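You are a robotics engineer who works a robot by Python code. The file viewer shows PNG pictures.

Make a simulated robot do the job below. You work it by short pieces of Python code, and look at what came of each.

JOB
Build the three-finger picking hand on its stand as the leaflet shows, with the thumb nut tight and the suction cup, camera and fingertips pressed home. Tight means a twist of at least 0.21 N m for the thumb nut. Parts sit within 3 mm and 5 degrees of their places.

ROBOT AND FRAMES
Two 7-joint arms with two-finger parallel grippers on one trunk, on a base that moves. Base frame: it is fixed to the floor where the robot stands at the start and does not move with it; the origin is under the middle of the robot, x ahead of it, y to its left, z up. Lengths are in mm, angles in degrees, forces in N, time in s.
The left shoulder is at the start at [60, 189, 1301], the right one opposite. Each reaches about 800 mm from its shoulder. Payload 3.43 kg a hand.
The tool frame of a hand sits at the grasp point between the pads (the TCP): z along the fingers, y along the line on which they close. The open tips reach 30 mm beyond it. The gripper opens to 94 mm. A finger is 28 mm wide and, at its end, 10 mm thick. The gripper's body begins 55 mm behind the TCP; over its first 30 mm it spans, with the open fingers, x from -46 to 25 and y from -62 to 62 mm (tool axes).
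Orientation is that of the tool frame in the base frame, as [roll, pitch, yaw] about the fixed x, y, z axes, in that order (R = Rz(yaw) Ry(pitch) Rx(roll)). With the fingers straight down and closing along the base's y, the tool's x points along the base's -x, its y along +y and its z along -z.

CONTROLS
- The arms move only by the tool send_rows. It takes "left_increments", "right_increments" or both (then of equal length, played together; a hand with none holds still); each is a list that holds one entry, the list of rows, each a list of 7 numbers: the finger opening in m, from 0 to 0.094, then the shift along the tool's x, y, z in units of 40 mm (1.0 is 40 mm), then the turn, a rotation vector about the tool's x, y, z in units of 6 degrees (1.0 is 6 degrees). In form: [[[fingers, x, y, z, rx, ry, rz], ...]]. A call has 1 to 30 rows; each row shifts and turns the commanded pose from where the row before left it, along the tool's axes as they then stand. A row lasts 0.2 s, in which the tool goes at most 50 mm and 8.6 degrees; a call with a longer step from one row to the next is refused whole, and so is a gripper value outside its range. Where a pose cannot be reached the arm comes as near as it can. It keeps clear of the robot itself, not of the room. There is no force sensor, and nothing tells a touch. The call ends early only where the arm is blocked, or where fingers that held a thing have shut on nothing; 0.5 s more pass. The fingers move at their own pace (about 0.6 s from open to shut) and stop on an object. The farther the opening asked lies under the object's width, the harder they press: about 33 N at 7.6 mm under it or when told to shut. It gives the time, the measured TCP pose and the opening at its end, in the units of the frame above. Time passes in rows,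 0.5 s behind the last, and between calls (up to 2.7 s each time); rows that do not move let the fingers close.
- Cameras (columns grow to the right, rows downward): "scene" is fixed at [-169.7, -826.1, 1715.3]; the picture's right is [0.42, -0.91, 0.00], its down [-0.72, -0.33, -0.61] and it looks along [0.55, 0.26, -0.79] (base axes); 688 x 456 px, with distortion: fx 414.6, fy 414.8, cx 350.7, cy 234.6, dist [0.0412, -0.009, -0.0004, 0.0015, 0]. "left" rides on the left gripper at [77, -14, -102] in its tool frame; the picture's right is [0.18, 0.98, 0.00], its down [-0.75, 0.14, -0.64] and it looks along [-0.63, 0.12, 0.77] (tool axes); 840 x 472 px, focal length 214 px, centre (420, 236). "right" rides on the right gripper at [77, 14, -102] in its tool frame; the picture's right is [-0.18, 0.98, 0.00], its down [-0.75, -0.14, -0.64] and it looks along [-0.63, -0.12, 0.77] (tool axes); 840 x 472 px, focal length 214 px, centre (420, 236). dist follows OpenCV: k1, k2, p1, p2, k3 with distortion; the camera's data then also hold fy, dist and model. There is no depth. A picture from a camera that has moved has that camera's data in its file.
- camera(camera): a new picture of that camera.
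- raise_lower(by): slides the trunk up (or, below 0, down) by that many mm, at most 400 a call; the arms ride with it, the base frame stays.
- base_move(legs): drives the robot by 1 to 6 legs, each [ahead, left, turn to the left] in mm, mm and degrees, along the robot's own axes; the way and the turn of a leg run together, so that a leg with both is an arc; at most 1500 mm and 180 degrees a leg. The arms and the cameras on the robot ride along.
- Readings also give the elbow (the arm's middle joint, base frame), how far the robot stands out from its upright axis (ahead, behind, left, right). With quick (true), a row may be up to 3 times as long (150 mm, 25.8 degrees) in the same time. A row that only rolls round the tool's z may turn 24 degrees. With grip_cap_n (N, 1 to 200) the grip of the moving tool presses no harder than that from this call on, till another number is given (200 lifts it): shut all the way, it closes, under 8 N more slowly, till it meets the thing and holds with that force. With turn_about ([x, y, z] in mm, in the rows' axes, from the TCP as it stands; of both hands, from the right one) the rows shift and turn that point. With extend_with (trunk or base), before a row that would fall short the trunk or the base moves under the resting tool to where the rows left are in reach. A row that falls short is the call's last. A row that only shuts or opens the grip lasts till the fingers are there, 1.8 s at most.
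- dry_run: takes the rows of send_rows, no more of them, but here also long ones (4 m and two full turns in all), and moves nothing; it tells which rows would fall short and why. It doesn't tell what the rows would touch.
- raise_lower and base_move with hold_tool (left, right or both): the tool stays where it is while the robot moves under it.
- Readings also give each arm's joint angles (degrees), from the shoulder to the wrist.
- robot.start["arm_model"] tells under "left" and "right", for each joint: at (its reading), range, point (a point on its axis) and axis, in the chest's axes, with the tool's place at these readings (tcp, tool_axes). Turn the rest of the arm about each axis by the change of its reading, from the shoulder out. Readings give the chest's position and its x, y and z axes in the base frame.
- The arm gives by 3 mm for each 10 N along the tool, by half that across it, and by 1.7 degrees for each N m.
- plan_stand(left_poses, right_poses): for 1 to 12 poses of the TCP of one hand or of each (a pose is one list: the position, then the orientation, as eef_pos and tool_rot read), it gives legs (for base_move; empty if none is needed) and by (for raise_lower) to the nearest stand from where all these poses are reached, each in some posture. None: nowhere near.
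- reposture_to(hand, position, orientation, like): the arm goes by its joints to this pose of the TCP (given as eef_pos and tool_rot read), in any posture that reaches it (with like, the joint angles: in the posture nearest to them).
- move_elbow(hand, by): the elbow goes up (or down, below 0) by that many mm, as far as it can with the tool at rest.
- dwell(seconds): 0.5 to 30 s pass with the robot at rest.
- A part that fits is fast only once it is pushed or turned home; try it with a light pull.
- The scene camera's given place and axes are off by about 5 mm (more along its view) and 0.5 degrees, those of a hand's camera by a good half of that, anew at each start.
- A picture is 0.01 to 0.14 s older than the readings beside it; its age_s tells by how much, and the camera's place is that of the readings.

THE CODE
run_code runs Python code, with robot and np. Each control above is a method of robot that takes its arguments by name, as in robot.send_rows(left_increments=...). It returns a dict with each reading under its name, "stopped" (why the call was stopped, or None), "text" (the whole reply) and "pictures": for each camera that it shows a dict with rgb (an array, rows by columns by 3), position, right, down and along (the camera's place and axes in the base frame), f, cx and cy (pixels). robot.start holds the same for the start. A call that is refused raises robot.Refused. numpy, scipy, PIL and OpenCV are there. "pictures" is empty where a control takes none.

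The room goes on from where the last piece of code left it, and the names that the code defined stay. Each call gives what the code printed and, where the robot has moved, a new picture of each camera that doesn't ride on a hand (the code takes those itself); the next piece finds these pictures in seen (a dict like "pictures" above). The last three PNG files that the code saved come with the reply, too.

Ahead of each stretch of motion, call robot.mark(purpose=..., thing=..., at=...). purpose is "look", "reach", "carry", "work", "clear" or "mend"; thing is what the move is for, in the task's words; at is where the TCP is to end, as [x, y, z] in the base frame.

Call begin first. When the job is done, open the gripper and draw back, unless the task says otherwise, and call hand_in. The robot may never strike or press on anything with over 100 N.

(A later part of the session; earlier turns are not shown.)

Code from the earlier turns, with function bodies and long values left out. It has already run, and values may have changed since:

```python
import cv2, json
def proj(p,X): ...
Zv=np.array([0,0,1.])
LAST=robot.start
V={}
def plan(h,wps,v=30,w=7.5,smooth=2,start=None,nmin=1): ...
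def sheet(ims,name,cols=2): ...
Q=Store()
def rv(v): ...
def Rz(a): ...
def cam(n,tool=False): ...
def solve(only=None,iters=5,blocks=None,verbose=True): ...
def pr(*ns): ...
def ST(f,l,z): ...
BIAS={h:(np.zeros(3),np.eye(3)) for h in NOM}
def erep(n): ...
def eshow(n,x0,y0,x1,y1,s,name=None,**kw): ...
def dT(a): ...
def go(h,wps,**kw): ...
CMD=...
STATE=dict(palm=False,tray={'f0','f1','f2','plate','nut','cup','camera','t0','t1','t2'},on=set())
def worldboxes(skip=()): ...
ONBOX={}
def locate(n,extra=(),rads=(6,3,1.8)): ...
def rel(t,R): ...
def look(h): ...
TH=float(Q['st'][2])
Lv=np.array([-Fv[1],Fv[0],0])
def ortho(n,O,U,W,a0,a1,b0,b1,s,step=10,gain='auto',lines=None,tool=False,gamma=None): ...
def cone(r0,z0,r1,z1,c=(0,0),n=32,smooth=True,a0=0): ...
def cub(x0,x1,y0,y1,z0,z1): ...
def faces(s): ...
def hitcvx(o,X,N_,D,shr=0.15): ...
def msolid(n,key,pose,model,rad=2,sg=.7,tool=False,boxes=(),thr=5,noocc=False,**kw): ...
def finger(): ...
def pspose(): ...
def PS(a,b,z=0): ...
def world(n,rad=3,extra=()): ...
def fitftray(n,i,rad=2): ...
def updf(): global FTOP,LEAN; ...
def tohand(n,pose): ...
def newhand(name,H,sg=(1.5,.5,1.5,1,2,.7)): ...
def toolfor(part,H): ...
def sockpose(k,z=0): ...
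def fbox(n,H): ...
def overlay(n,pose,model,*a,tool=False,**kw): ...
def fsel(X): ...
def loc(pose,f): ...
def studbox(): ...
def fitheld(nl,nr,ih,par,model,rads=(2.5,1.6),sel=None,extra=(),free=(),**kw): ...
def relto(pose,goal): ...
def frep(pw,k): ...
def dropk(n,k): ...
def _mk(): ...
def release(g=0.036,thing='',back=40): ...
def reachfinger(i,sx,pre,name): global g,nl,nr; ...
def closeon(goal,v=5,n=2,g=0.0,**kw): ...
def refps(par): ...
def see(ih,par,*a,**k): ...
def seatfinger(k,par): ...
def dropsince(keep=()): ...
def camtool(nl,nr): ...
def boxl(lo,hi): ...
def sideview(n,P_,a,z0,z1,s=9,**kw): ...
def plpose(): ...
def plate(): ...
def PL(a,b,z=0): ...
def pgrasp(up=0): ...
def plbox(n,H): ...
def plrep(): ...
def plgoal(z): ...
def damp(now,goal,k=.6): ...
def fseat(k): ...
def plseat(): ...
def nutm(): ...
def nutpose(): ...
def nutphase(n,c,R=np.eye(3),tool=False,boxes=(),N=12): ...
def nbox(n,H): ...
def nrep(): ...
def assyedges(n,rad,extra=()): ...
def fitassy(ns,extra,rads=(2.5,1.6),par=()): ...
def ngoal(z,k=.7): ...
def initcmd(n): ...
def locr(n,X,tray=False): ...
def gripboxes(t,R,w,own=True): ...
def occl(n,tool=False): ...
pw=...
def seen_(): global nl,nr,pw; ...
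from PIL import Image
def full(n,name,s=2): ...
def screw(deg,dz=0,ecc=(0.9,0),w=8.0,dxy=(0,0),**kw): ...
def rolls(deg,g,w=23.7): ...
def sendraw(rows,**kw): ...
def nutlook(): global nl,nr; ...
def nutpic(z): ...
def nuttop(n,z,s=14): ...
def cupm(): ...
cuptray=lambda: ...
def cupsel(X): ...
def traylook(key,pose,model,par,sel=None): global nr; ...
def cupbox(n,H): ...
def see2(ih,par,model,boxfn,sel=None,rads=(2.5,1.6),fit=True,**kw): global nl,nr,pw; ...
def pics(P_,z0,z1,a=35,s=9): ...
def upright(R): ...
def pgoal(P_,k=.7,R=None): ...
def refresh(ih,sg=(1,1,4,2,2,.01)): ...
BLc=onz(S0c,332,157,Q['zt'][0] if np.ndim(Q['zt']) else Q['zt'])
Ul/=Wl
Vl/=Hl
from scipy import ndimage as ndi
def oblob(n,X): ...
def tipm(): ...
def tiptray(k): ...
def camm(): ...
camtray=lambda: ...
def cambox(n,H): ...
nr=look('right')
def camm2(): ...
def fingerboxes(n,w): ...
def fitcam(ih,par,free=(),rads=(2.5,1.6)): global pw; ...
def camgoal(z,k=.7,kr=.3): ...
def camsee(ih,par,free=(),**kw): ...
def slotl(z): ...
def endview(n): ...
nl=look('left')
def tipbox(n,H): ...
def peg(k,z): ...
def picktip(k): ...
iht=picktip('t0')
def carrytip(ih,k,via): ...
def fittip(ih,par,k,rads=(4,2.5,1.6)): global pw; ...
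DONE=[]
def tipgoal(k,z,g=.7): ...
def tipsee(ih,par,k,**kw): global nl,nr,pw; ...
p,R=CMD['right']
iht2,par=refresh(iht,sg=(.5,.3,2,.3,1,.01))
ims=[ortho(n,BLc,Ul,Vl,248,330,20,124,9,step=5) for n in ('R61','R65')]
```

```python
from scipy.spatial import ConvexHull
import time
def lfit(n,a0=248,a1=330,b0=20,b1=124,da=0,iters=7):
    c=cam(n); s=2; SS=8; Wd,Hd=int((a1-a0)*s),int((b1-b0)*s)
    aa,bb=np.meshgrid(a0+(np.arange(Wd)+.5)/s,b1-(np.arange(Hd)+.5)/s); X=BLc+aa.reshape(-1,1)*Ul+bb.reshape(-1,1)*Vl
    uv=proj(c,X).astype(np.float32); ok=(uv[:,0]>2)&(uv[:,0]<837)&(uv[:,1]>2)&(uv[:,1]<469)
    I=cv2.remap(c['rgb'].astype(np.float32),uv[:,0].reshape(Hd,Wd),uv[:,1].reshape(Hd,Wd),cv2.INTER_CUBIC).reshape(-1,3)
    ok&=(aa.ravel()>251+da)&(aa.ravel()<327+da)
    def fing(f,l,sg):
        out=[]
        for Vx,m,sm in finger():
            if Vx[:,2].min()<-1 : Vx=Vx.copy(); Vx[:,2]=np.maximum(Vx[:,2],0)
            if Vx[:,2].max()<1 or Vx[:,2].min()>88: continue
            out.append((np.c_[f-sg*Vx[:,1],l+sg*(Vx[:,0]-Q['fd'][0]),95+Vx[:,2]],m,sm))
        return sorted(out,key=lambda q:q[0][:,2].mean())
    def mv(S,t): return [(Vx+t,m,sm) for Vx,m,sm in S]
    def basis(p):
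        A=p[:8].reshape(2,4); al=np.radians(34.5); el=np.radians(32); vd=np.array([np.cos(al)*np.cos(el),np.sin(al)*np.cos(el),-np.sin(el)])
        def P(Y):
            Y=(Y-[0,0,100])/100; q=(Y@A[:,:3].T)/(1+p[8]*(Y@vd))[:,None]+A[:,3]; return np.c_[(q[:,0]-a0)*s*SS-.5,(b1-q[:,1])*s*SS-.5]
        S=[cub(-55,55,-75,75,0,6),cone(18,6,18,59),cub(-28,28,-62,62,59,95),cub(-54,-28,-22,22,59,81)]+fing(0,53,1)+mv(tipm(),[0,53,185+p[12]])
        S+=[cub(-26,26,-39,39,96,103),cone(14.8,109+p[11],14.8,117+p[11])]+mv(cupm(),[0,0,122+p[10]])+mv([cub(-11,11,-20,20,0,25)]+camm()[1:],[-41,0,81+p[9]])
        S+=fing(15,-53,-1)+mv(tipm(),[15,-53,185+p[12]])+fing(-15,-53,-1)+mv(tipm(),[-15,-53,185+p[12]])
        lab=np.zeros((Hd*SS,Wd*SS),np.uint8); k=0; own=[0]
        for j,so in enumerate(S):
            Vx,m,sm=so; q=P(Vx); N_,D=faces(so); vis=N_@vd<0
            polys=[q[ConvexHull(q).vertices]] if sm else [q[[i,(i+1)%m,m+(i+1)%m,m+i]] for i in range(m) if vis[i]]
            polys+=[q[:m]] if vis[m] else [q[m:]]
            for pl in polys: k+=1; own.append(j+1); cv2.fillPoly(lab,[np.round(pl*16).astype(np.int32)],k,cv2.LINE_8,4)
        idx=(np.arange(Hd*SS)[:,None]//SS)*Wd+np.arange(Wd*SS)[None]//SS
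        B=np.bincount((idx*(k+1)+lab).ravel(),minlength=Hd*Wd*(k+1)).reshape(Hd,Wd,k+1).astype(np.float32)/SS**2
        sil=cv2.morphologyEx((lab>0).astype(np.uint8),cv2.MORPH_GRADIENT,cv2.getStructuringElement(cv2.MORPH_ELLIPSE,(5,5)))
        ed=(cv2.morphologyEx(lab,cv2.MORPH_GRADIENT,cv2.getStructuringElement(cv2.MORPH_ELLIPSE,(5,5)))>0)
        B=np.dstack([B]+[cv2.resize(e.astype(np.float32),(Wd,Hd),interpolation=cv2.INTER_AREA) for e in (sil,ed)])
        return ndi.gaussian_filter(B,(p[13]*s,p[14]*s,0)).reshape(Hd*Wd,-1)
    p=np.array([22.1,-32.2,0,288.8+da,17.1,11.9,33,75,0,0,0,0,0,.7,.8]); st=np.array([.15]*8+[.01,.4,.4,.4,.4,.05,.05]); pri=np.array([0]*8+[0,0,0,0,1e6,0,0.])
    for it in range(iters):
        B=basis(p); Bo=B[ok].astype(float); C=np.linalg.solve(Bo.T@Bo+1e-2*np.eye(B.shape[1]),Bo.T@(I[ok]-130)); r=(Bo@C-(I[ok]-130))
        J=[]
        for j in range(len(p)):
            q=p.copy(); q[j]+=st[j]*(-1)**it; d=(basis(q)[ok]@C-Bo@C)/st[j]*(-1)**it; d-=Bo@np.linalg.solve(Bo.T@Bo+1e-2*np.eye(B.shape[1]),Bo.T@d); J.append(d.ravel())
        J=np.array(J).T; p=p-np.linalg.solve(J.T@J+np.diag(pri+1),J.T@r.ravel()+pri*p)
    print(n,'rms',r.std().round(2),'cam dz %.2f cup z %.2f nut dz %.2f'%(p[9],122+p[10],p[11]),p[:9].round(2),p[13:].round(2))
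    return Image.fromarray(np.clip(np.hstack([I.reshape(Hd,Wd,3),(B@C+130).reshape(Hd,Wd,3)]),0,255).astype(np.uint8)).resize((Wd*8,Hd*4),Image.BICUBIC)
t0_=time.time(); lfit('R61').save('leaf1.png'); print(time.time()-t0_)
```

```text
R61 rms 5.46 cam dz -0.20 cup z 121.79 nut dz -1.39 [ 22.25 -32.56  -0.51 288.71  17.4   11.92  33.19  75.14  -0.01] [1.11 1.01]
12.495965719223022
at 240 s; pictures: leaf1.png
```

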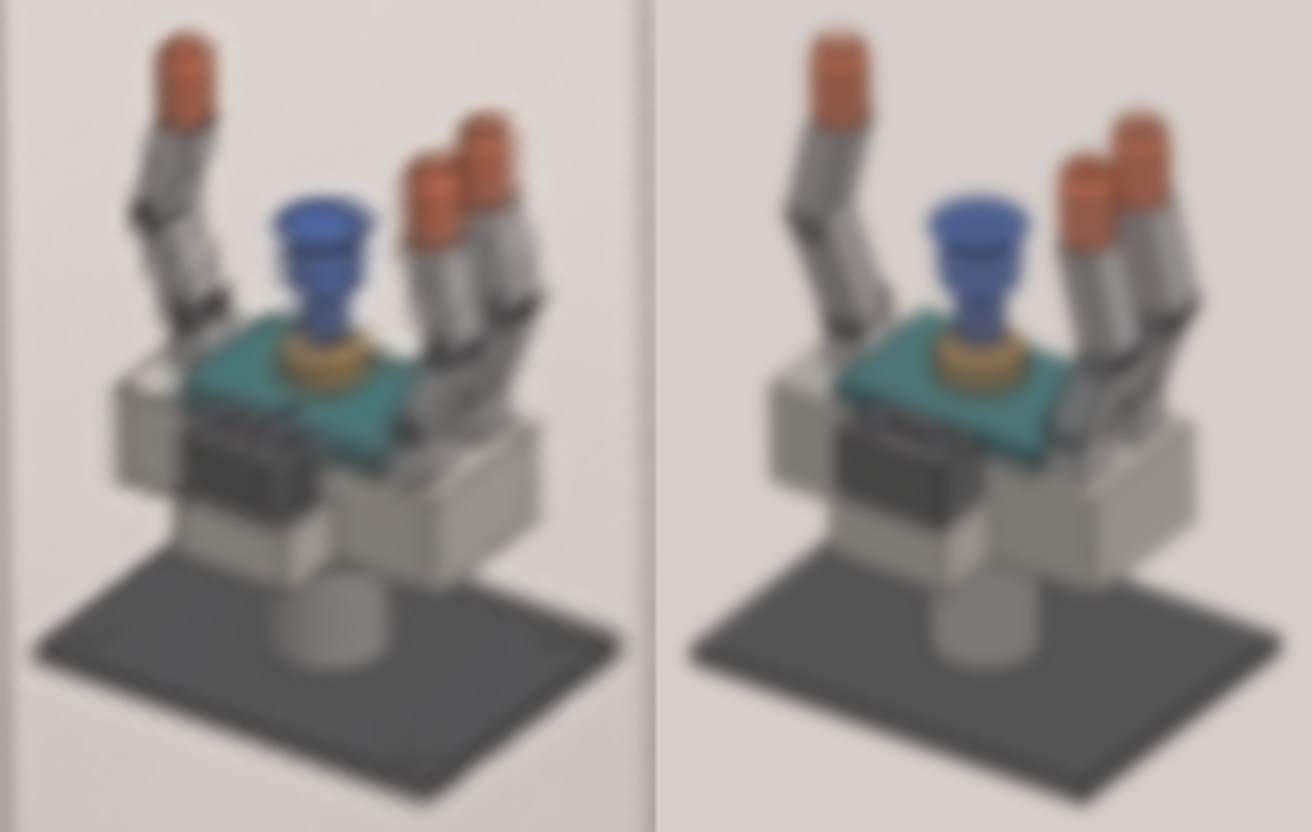

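```python
ims=[lfit('R65',da=1,iters=6),lfit('R64',da=1,iters=6)]
sheet(ims,'leaf1.png',1)
Q.add('cups',[0,0,122.5,0,0],np.array([1,1,2,2,2.]),True); cupseat=lambda:(ST(*Q['cups'][:3]),Rz(TH)@rv(np.r_[Q['cups'][3:],0]))
Q.add('cams',[0,0,1,0,0,0],np.array([1,1,2,2,2,2.]),True); camseat=lambda:(PS(*(Q['cams'][:3]+[41,0,-14])),pspose()[1]@rv(Q['cams'][3:]))
AV=['L93','L94','R91','R92','R89']
for rad in (2.5,1.5):
    for n in AV:
        msolid(n,'cups',cupseat,cupm,rad,sel=cupsel,boxes=worldboxes(['cup','stand','nut','plate','palm']))
        msolid(n,'cams',camseat,lambda:camm2()[:4],rad,thr=3,boxes=worldboxes(['camera','stand','palm']))
    solve(only=['cups','cams'],iters=2,verbose=False,blocks=lambda k:k[2] in ('cups','cams'))
pr('cups','cams')
```

```text
R65 rms 5.97 cam dz -0.16 cup z 121.56 nut dz -0.81 [ 22.24 -32.65  -0.62 289.65  17.38  12.07  33.35  74.99  -0.01] [0.8  0.83]
R64 rms 5.63 cam dz -0.13 cup z 121.70 nut dz -0.92 [ 22.19 -32.52  -0.53 289.04  17.42  11.99  33.28  75.47  -0.01] [0.95 0.94]
cups [-0.22, 0.08, 122.4, -0.01, -0.09] +- [0.07, 0.09, 0.03, 0.15, 0.13]
cams [-0.1, 0.25, 0.75, 0.47, 0.23, -0.71] +- [0.05, 0.07, 0.04, 0.15, 0.12, 0.1]
at 240 s; pictures: leaf1.png
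```

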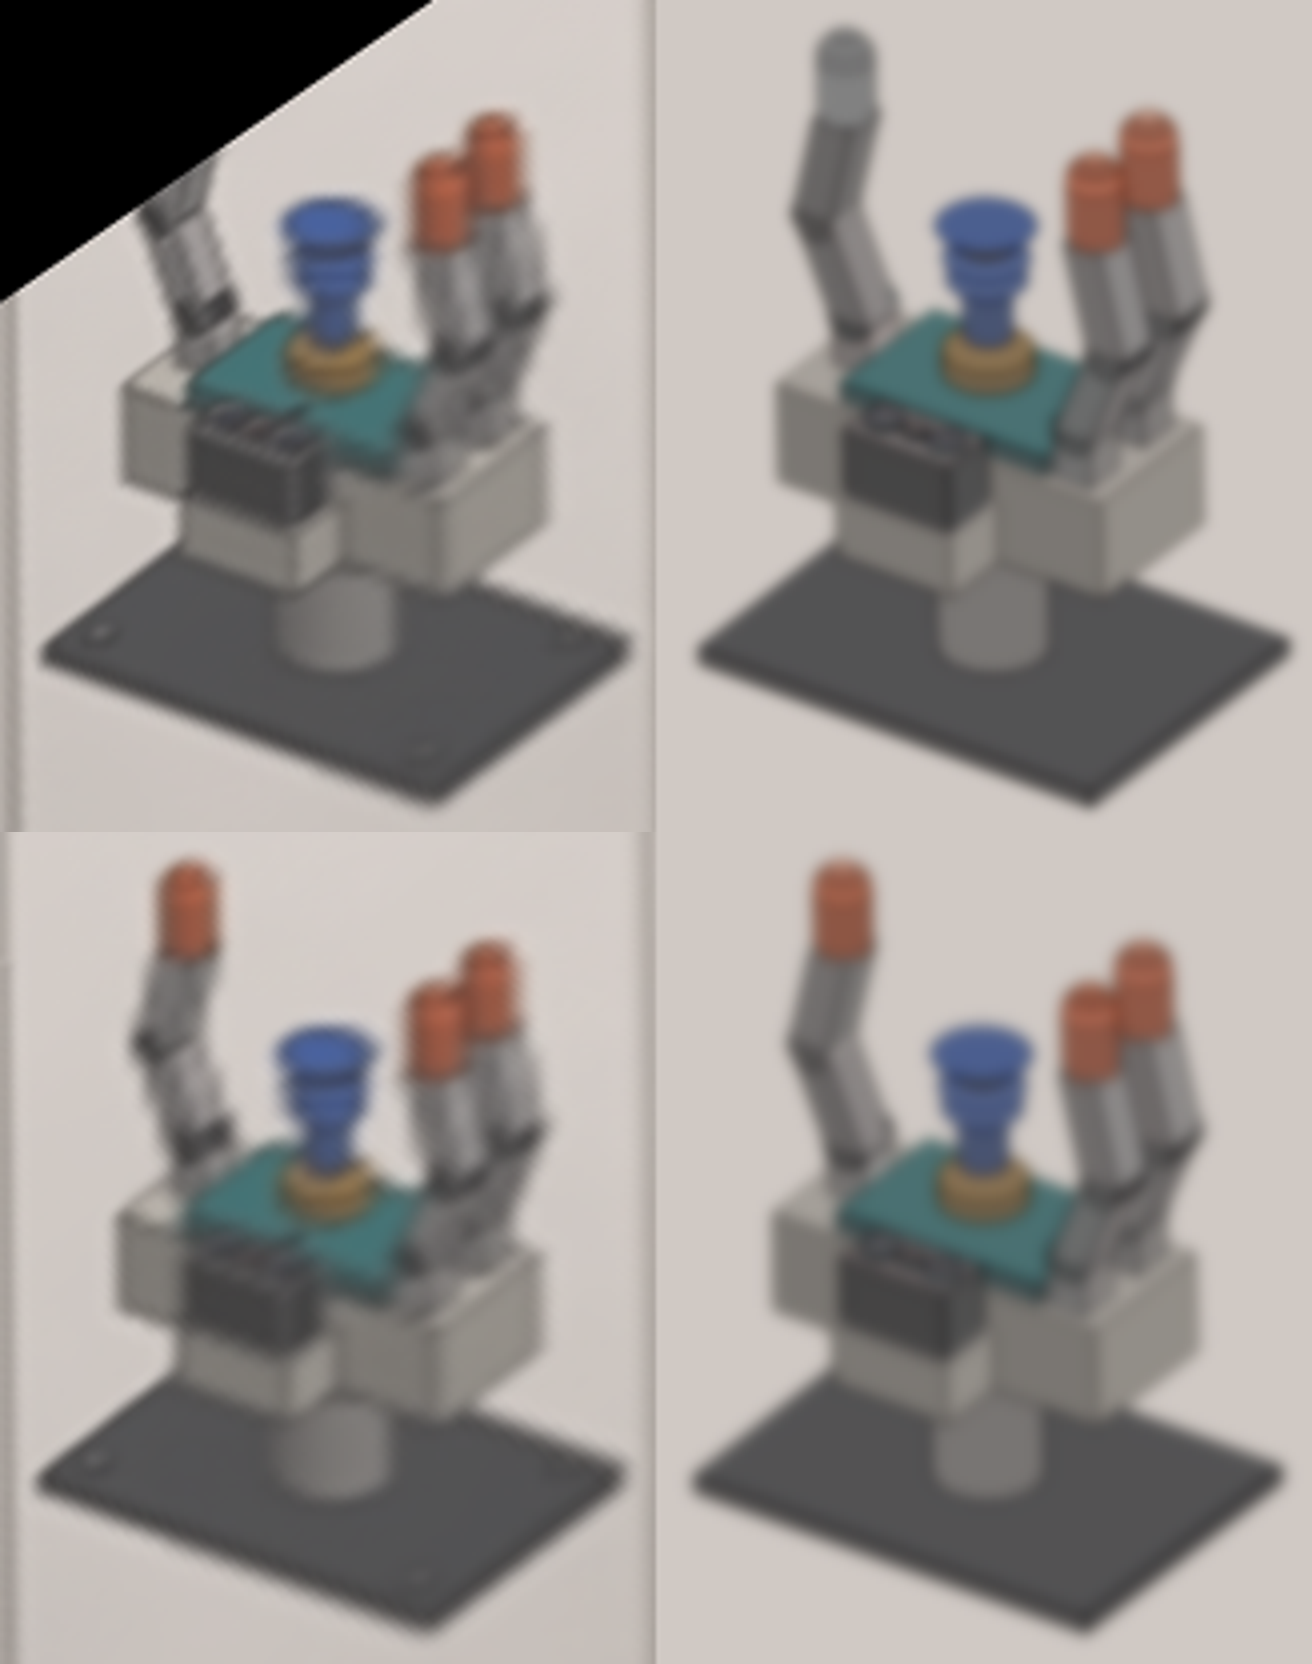

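```python
for rad in (2,1.3):
    for n in AV: msolid(n,'cams',camseat,lambda:camm2()[:4],rad,thr=3,boxes=worldboxes(['camera','stand','palm']),use=[1,2,3],step=1.5)
    Q.s['cams'][3:]=.3; solve(only=['cams'],iters=2,verbose=False,blocks=lambda k:k[2] in ('cams',))
pr('cams')
u,v=proj(cam('L93'),camseat()[0]+Zv*10)
sheet([overlay('L93',camseat,lambda:camm2()[:4],u-50,v-35,u+50,v+35,11,gamma=.7,gain='auto'),ortho('L93',PS(52,0,-14),pspose()[1][:,1],Zv,-26,26,-8,30,14,step=2,gamma=.6)],'c.png')
```

```text
cams [-0.22, 0.07, 0.41, 0.09, 0.27, -0.18] +- [0.12, 0.07, 0.03, 0.14, 0.25, 0.13]
at 240 s; pictures: c.png
```

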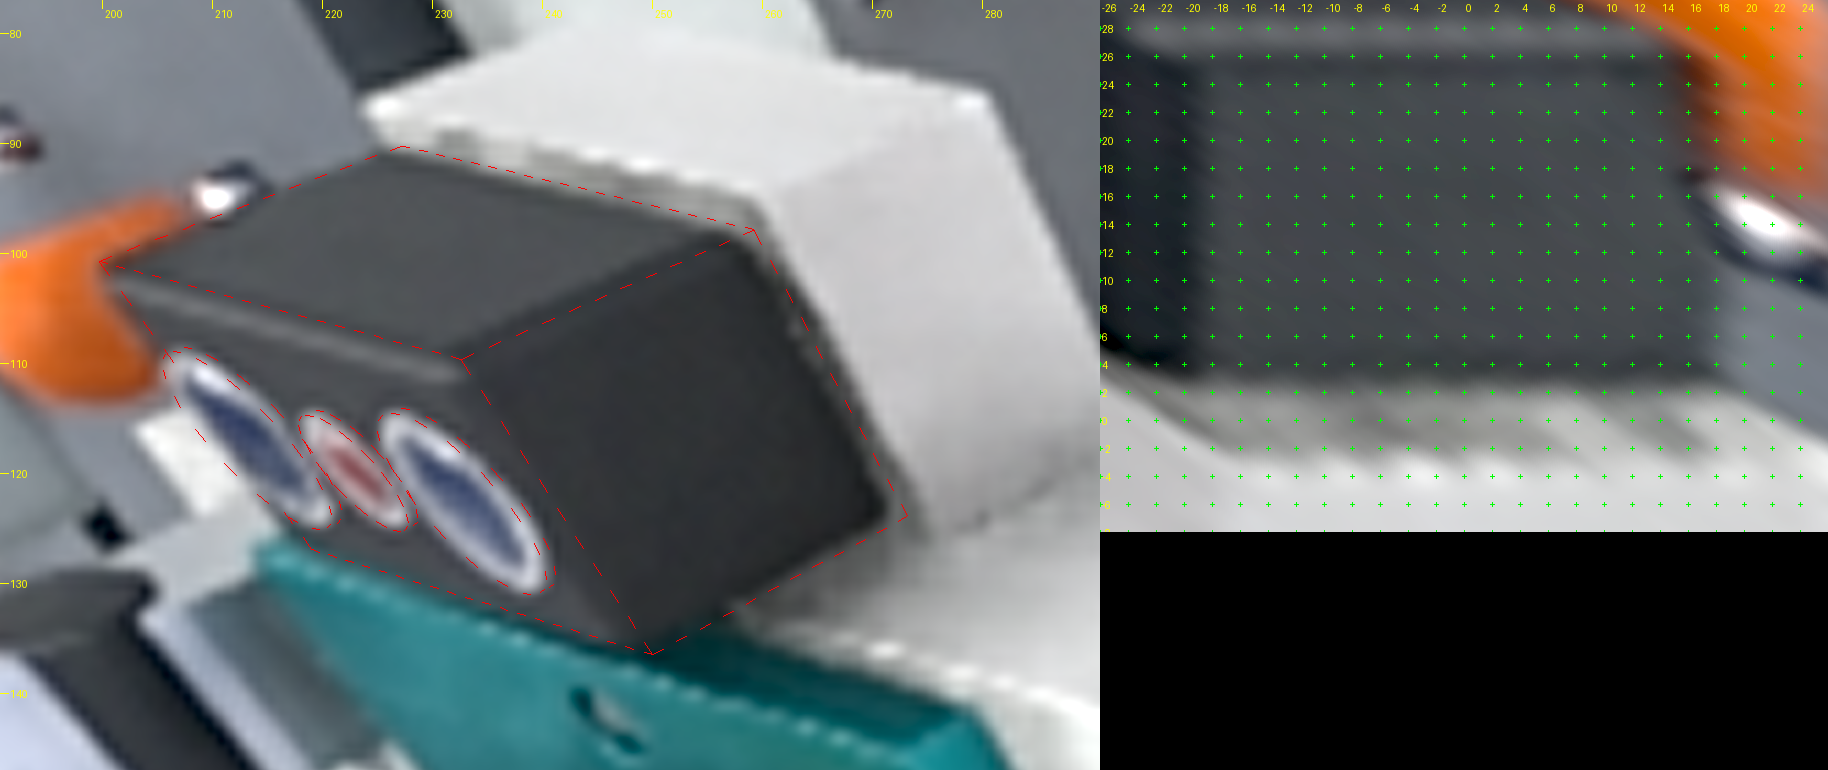

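```python
def nexttip(done,k,via):
    global nl
    DONE.append(done); f,l,_=rel(peg(done,0),np.eye(3))[0]; ONBOX['tip'+done]=[([f-10,l-10,184],[f+10,l+10,216])]
    (STATE['on'].append if isinstance(STATE['on'],list) else STATE['on'].add)('tip'+done)
    p,R=CMD['right']; b=np.array([.9,-.2,-2.8]); X=tiptray(k)()[0]
    wps=[(p+Zv*34,R,14)]+[(q-b,None,v) for q,v in via]+[(X+Zv*110+Lv*10-b,dT(190),38),(X+Zv*70-b,dT(190),20)]
    robot.mark(purpose='clear',thing='fingertip',at=(p+Zv*34).tolist())
    sendraw([[.026,0,0,0,0,0,0]])
    P_=plan('right',wps,30,8.4,2); print([np.round(rel(q,W)[0]).tolist() for q,W in P_][:7])
    robot.mark(purpose='reach',thing='fingertip',at=(X+Zv*41).tolist())
    go('right',wps,g=[.026]*4+[.030]*(len(P_)-4),w=8.4)
    traylook(k,tiptray(k),tipm,[k+'p'])
    nl=look('left'); V[nl]['mate']=nr; locate(nl); assyedges(nl,1.8,()); erep(nl)
    sheet([eshow(nr,340,110,500,270,5),sideview(nl,ST(0,0,0),60,90,225,s=7)],'sv.png')
nexttip('A','t1',[(ST(20,-110,262),36)])
```

```text
right t 240.7 meas [ 378.4 -525.8 1027.6] [-180.0, -0.2, 174.4] err [-0.1  1.3 -3. ] [ 0.02  0.2  -0.03] w 25.5 J [-21.5, 20.3, 33.3, 94.4, 0.1, 32.1, 10.4] chest z 1228.7
[[14.0, -53.0, 236.0], [14.0, -53.0, 249.0], [14.0, -61.0, 260.0], [17.0, -84.0, 264.0], [20.0, -117.0, 258.0], [24.0, -148.0, 242.0], [28.0, -178.0, 224.0]]
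right t 244.7 meas [ 333.2 -822.6  886.6] [179.8, -0.2, 173.8] err [ 0.9 -0.3 -2.4] [ 0.22  0.18 -0.33] w 29.8 J [21.9, 47.7, 34.1, 74.2, 0.2, 24.0, -32.5] chest z 1229.9
t1p [50.95, -60.11] +- [0.04, 0.07]
tool R96 [ 333.33 -822.48  886.08] az 173.85 bias [ 1.06 -0.23 -2.93] [ 0.27  0.15 -0.28]
R96 {'stand': (27, 0.34), 'tray': (34, 0.11), 't1': (114, 0.33)}
in hand [-0.06 -0.25 69.87] axis [0.18 0.25]
L99 {'stand': (54, 0.19), 'tray': (20, 0.22), 'pbox': (33, 0.36), 'lbox': (21, 0.35), 'fsA': (65, 0.83), 'fsB': (194, 0.47), 'fsC': (179, 0.39)}
at 245 s; pictures: scene, sv.png
```

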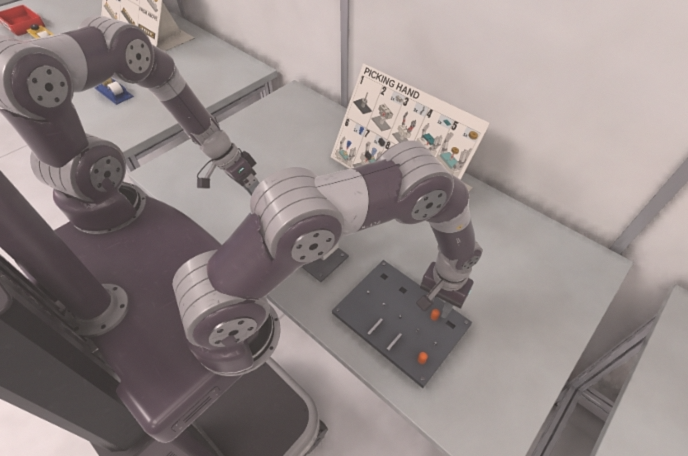

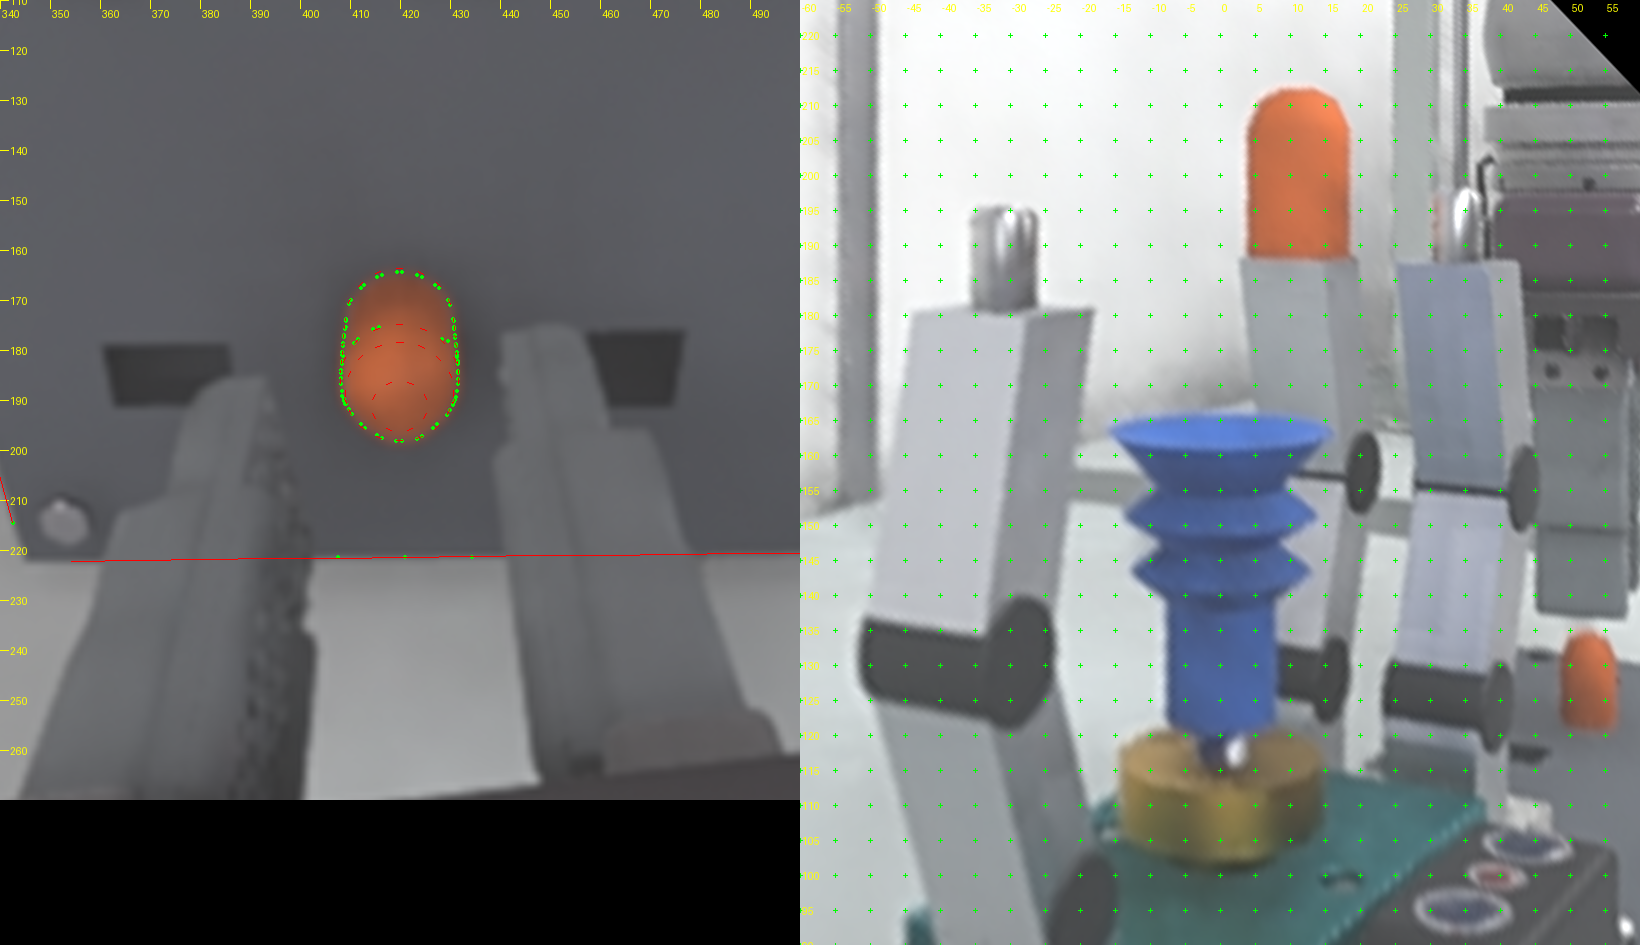

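```python
iht=picktip('t1'); Q.s['h_t1'][2]=2; Q.s['h_t1'][3:5]=.3; Q.v['h_t1'][2]-=1.
if 15<LAST['right_gripper_width']<20:
    carrytip(iht,'B',[(ST(-12,-135,240),None,38)])
    tipsee(iht,'h_t1','B')
```

```text
right t 246.0 meas [ 332.4 -823.3  855.6] [-179.8, 0.1, 174.3] err [ 0.2 -1.1 -4.5] [-0.02  0.03 -0.02] w 25.8 J [21.9, 52.6, 34.3, 71.0, -0.4, 22.0, -32.4] chest z 1229.9
t1p [50.95, -60.1] +- [0.04, 0.05]
tool R97 [ 332.72 -822.92  856.85] az 174.34 bias [ 0.56 -0.73 -3.28] [0.12 0.1  0.01]
R97 {'stand': (14, 0.33), 'tray': (29, 0.09), 't1': (69, 0.42)}
in hand [-0.4   0.61 40.64] axis [-0.01 -0.06]
right t 246.7 meas [ 332.2 -823.   855.5] [-179.8, 0.0, 174.3] err [ 0.  -0.8 -4.6] [-0.01  0.13 -0.02] w 16.4 J [21.9, 52.6, 34.3, 71.0, -0.5, 22.0, -32.3] chest z 1229.9
right t 250.9 meas [ 348.2 -519.7 1043.4] [179.9, 0.1, 174.4] err [-0.7 -1.2 -3.6] [ 0.09 -0.11 -0.03] w 16.4 J [-23.3, 13.7, 34.4, 101.1, 0.0, 30.6, 12.3] chest z 1229.7
TCP z 242.4
h_t1 [-0.28, 0.35, 39.45, 0.15, 0.07, -0.0] +- [0.16, 0.19, 0.25, 0.24, 0.23, 0.01]
fsB [0.51, 0.25, -0.03, -0.0, -0.43, -0.19] +- [0.1, 0.06, 0.05, 0.07, 0.08, 0.18]
tool R98 [ 349.08 -518.96 1043.87] az 174.28 bias [ 0.14 -0.45 -3.17] [ 0.08 -0.14 -0.15]
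height over seat 18.23 offset f,l [-0.88  0.35 -0.  ] tilt [-0.06 -0.41] rms [(91, 0.25), (26, 0.48)]
at 251 s; pictures: scene, sv.png
```

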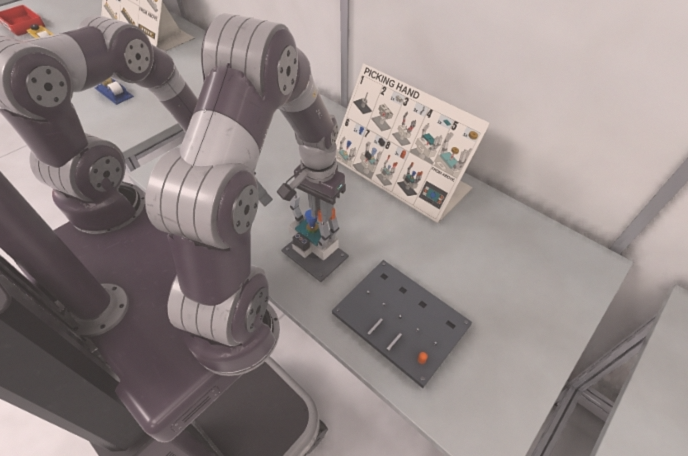

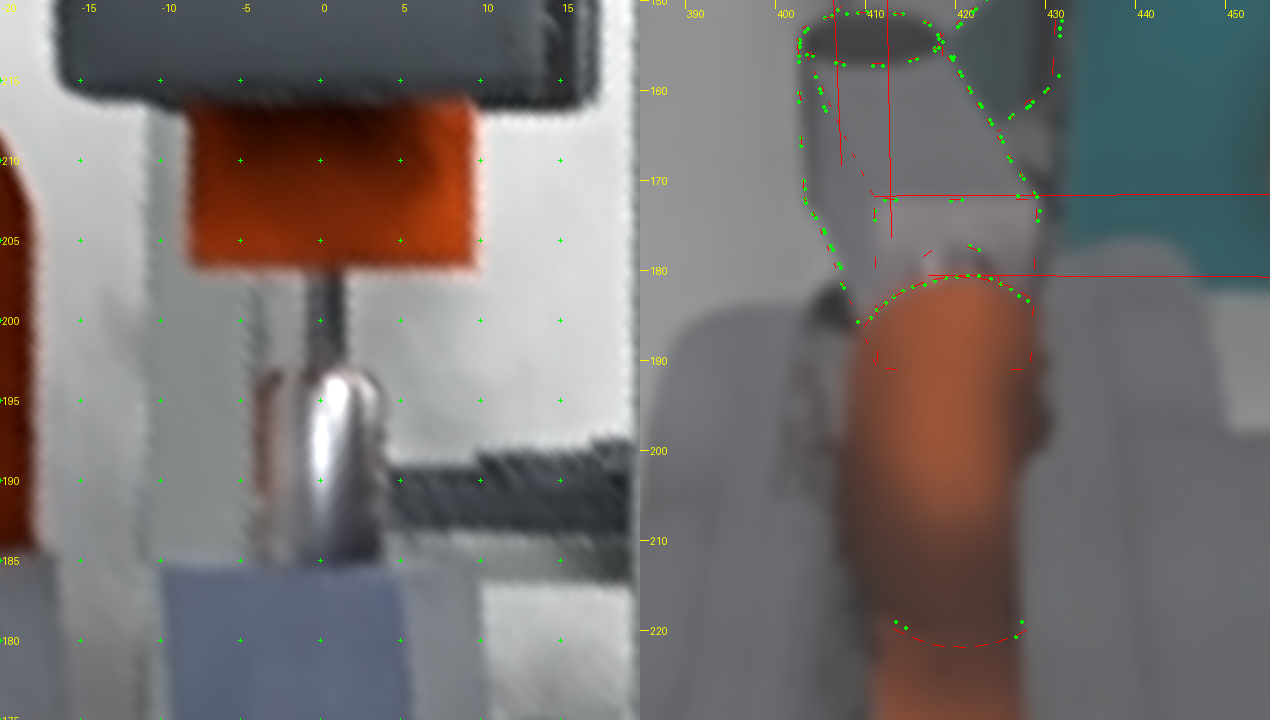

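```python
go('right',[tipgoal('B',11.7,.85)],v=3); tipsee(iht,'h_t1','B',rads=(2.5,1.6))
```

```text
right t 252.0 meas [ 349.9 -518.5 1037.3] [179.9, 0.1, 174.4] err [ 0.3  0.5 -3.2] [ 0.09 -0.11 -0.03] w 16.4 J [-23.2, 14.5, 34.9, 100.8, 0.0, 29.7, 12.3] chest z 1229.7
TCP z 236.0
h_t1 [-0.3, 0.27, 39.46, 0.16, 0.03, -0.0] +- [0.06, 0.15, 0.04, 0.23, 0.21, 0.01]
fsB [0.49, 0.23, -0.0, -0.02, -0.41, -0.21] +- [0.09, 0.06, 0.05, 0.07, 0.08, 0.18]
tool R99 [ 349.1  -519.31 1037.2 ] az 174.32 bias [-0.46 -0.27 -3.32] [ 0.08 -0.08 -0.1 ]
height over seat 11.52 offset f,l [-0.78 -0.02  0.  ] tilt [-0.07 -0.37] rms [(54, 0.3), (22, 0.31)]
at 252 s; pictures: scene, sv.png
```

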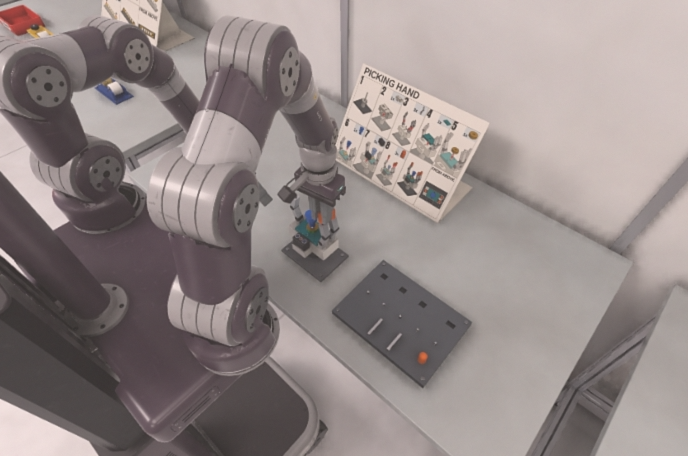

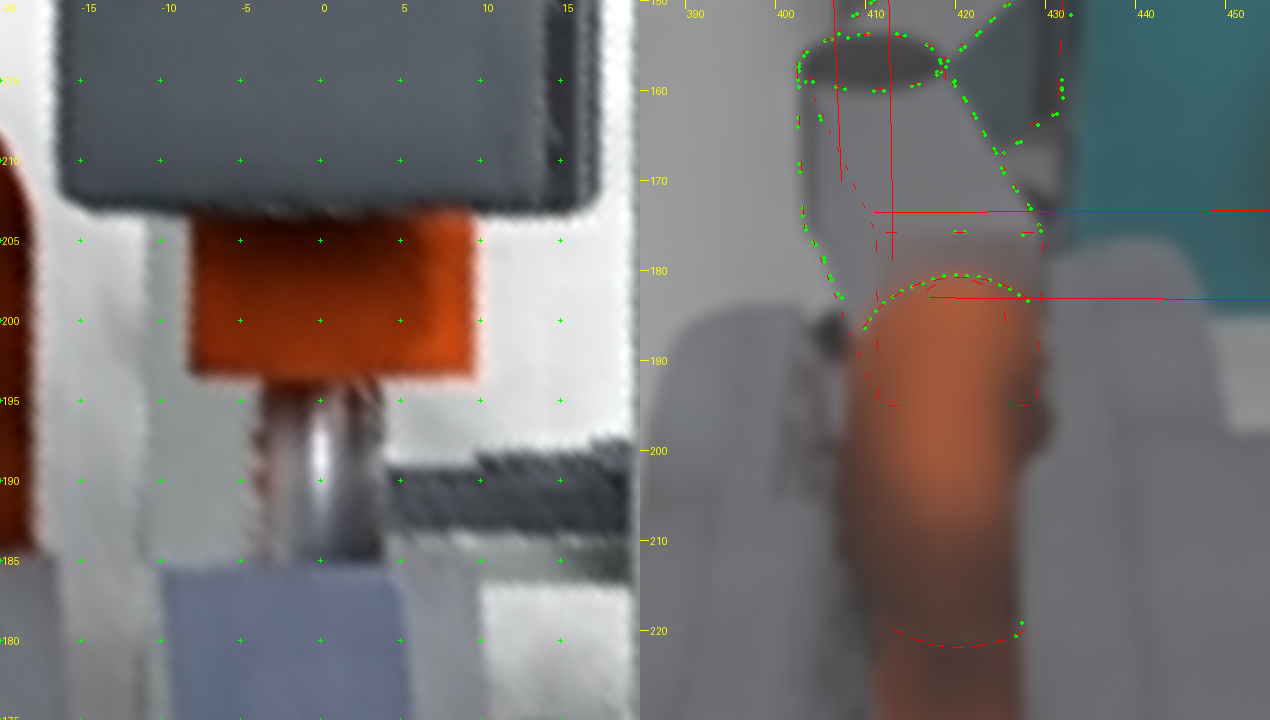

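```python
go('right',[tipgoal('B',10.7,.9)+(1.2,),tipgoal('B',6,.9)],v=2); tipsee(iht,'h_t1','B',rads=(2.5,1.6))
```

```text
right t 253.3 meas [ 352.3 -520.3 1032.6] [179.9, 0.1, 174.4] err [ 2.1 -1.1 -2.4] [ 0.09 -0.11 -0.03] w 16.4 J [-23.1, 15.4, 35.2, 100.2, 0.0, 29.0, 12.2] chest z 1229.7
TCP z 230.58
h_t1 [-0.3, 0.28, 39.46, 0.12, -0.1, -0.0] +- [0.05, 0.13, 0.04, 0.22, 0.2, 0.01]
fsB [0.48, 0.2, -0.01, -0.1, -0.4, -0.19] +- [0.09, 0.06, 0.05, 0.07, 0.08, 0.18]
tool R100 [ 350.46 -519.69 1031.79] az 174.21 bias [ 0.23 -0.45 -3.21] [ 0.09 -0.2  -0.22]
height over seat 6.12 offset f,l [ 0.61  0.08 -0.  ] tilt [-0.37 -0.46] rms [(56, 0.24), (30, 0.34)]
at 253 s; pictures: scene, sv.png
```

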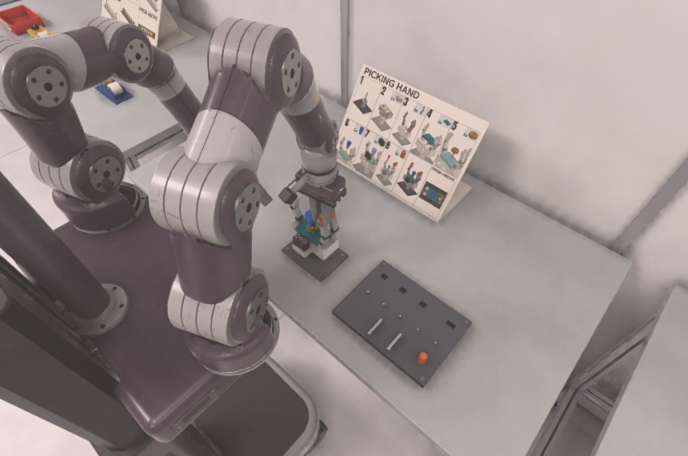

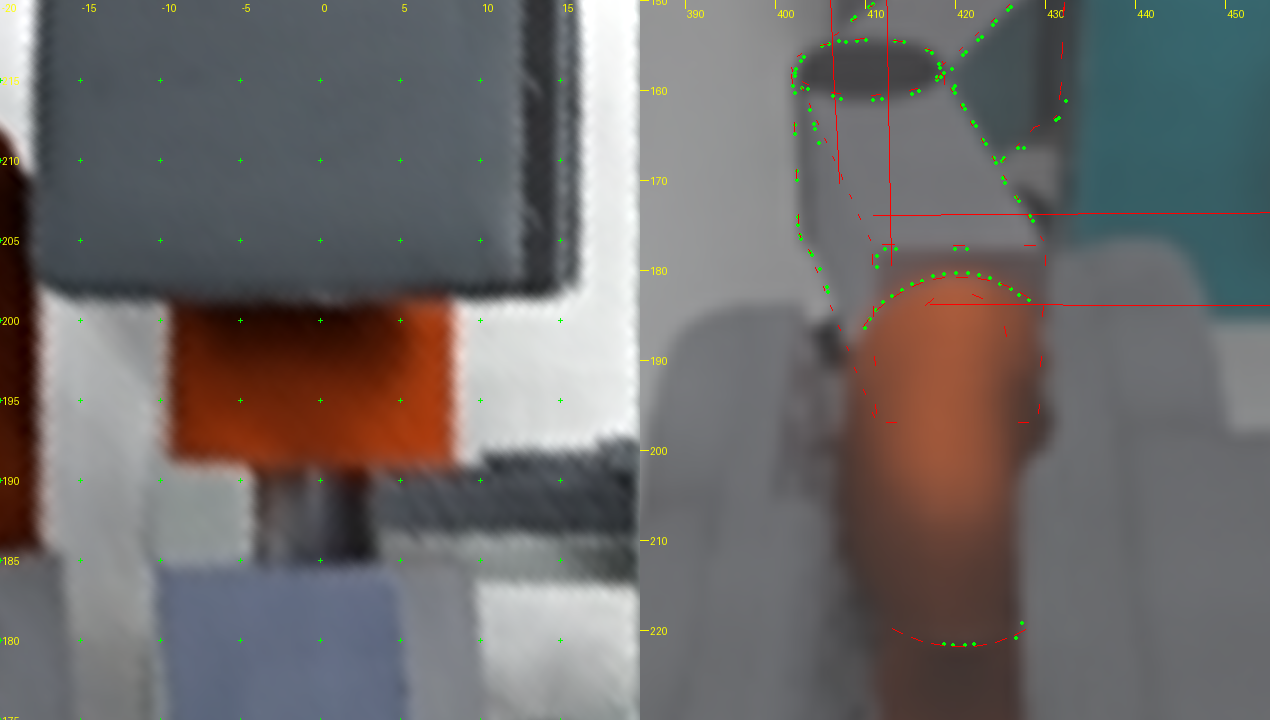

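```python
def presstip(ih,k):
    robot.mark(purpose='work',thing='fingertip',at=(peg(k,39.5)).tolist())
    b0=BIAS['right'][0][2]
    go('right',[tipgoal(k,-7.0,.7)],v=2.5)
    ih2,par=refresh(ih,sg=(.5,.3,2,.3,1,.01)); tipsee(ih2,par,k,rads=(2,1.3)); a=sideview(nl,peg(k,8),20,175,220,s=16)
    z=(pw()[0]-peg(k,0))[2]; give=BIAS['right'][0][2]-b0; print('give',give)
    if z<.9:
        p,R=CMD['right']; go('right',[(p+Zv*(give+1.9),None)],v=3)
        ih2,par=refresh(ih,sg=(.5,.3,2,.3,1,.01)); tipsee(ih2,par,k,rads=(2,1.3)); print('give',BIAS['right'][0][2]-b0)
        sheet([a,sideview(nl,peg(k,8),20,175,220,s=16)],'sv.png')
presstip(iht,'B')
```

```text
right t 254.8 meas [ 350.1 -518.7 1026.3] [179.9, 0.2, 174.4] err [0.3 0.5 4.4] [ 0.08 -0.21 -0.03] w 16.7 J [-23.1, 16.3, 35.6, 99.8, 0.0, 28.0, 12.2] chest z 1230.3
TCP z 224.4
hh8 [-0.2, 0.15, 39.54, -0.07, 0.11, -0.0] +- [0.15, 0.19, 0.24, 0.29, 0.52, 0.01]
fsB [0.51, 0.23, -0.04, -0.06, -0.41, -0.19] +- [0.1, 0.06, 0.06, 0.07, 0.08, 0.18]
tool R101 [ 350.05 -519.19 1025.69] az 174.25 bias [0.26 0.01 3.81] [ 0.08 -0.26 -0.18]
height over seat -0.03 offset f,l [ 0.08  0.34 -0.  ] tilt [-0.27 -0.53] rms [(55, 0.21), (22, 0.26)]
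give 7.015467881524728
right t 255.8 meas [ 350.2 -519.6 1026.1] [179.8, 0.2, 174.4] err [ 0.4 -0.4 -4.7] [ 0.18 -0.22 -0.03] w 16.5 J [-23.1, 15.8, 35.7, 100.3, 0.2, 27.9, 12.0] chest z 1228.7
TCP z 224.21
hh9 [0.07, 0.16, 39.07, -0.04, 0.21, -0.0] +- [0.15, 0.19, 0.24, 0.29, 0.56, 0.01]
fsB [0.55, 0.21, -0.02, -0.05, -0.44, -0.24] +- [0.1, 0.06, 0.05, 0.07, 0.08, 0.18]
tool R102 [ 350.15 -519.44 1025.49] az 174.23 bias [ 0.36 -0.24 -5.3 ] [ 0.07 -0.1  -0.19]
height over seat 0.22 offset f,l [-0.07  0.06 -0.  ] tilt [-0.02 -0.45] rms [(50, 0.2), (20, 0.22)]
give -2.09295620880107
at 256 s; pictures: scene, sv.png
```

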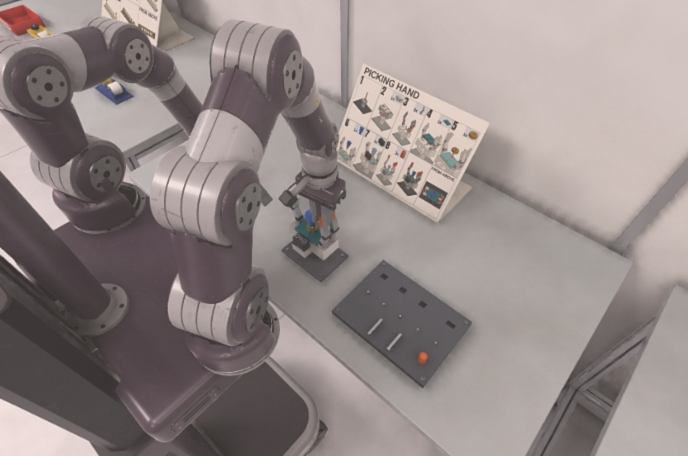

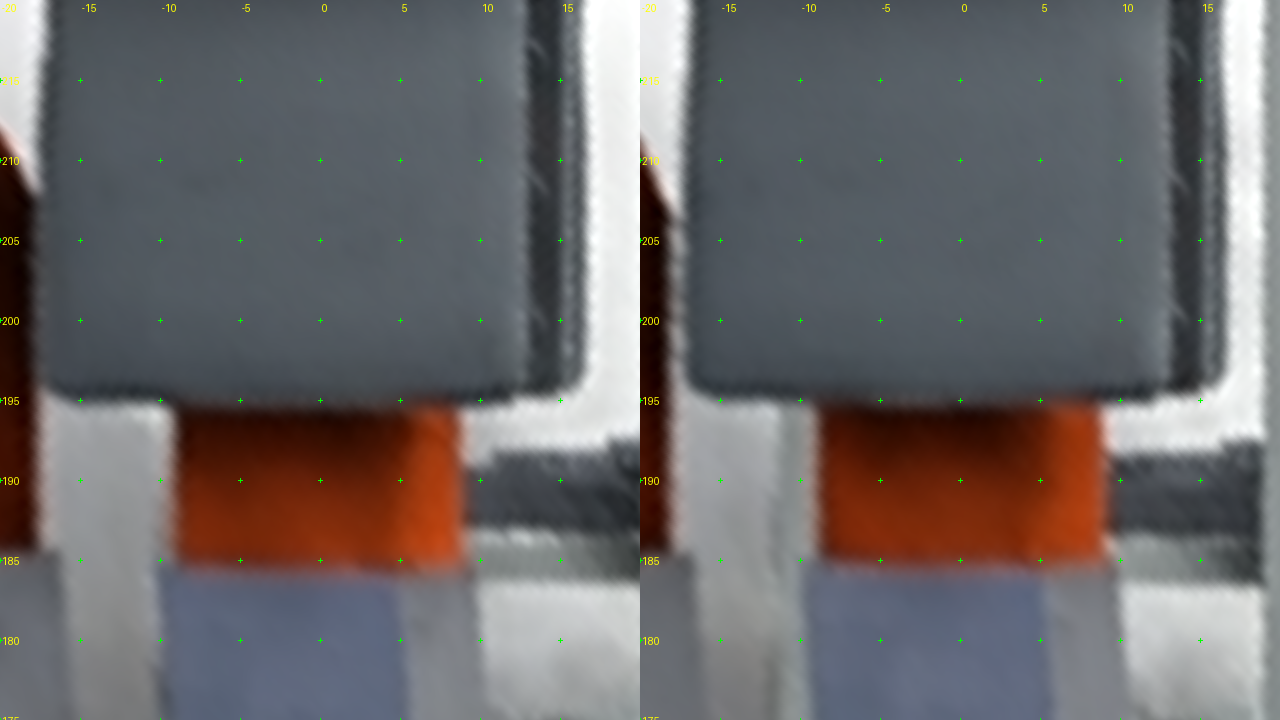

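```python
nexttip('B','t2',[(ST(-20,-110,262),36)])
```

```text
right t 256.4 meas [ 349.8 -519.6 1026.2] [179.8, 0.2, 174.4] err [ 0.  -0.4 -4.6] [ 0.18 -0.22 -0.03] w 25.6 J [-23.2, 15.6, 35.6, 100.4, 0.2, 28.0, 12.2] chest z 1229.0
[[-16.0, -54.0, 236.0], [-16.0, -54.0, 249.0], [-17.0, -61.0, 260.0], [-19.0, -84.0, 264.0], [-22.0, -117.0, 259.0], [-26.0, -149.0, 245.0], [-30.0, -180.0, 229.0]]
right t 260.8 meas [ 218.2 -829.4  884.6] [179.9, 0.0, 173.8] err [-0.9  0.4 -4.4] [ 0.1  -0.01 -0.33] w 29.6 J [34.8, 36.7, 43.8, 87.9, 0.5, 11.6, -45.7] chest z 1231.0
t2p [-55.84, -98.44] +- [0.03, 0.03]
tool R103 [ 219.58 -829.97  885.54] az 173.8 bias [ 0.51 -0.13 -3.47] [ 0.12  0.06 -0.32]
R103 {'stand': (53, 0.21), 'tray': (60, 0.14), 'pbox': (6, 0.18), 't2': (102, 0.32)}
in hand [-0.49 -0.16 69.33] axis [0.08 0.11]
L105 {'stand': (54, 0.17), 'tray': (22, 0.22), 'pbox': (33, 0.36), 'lbox': (22, 0.23), 'fsA': (73, 0.66), 'fsB': (157, 0.56), 'fsC': (182, 0.42)}
at 261 s; pictures: scene, sv.png
```

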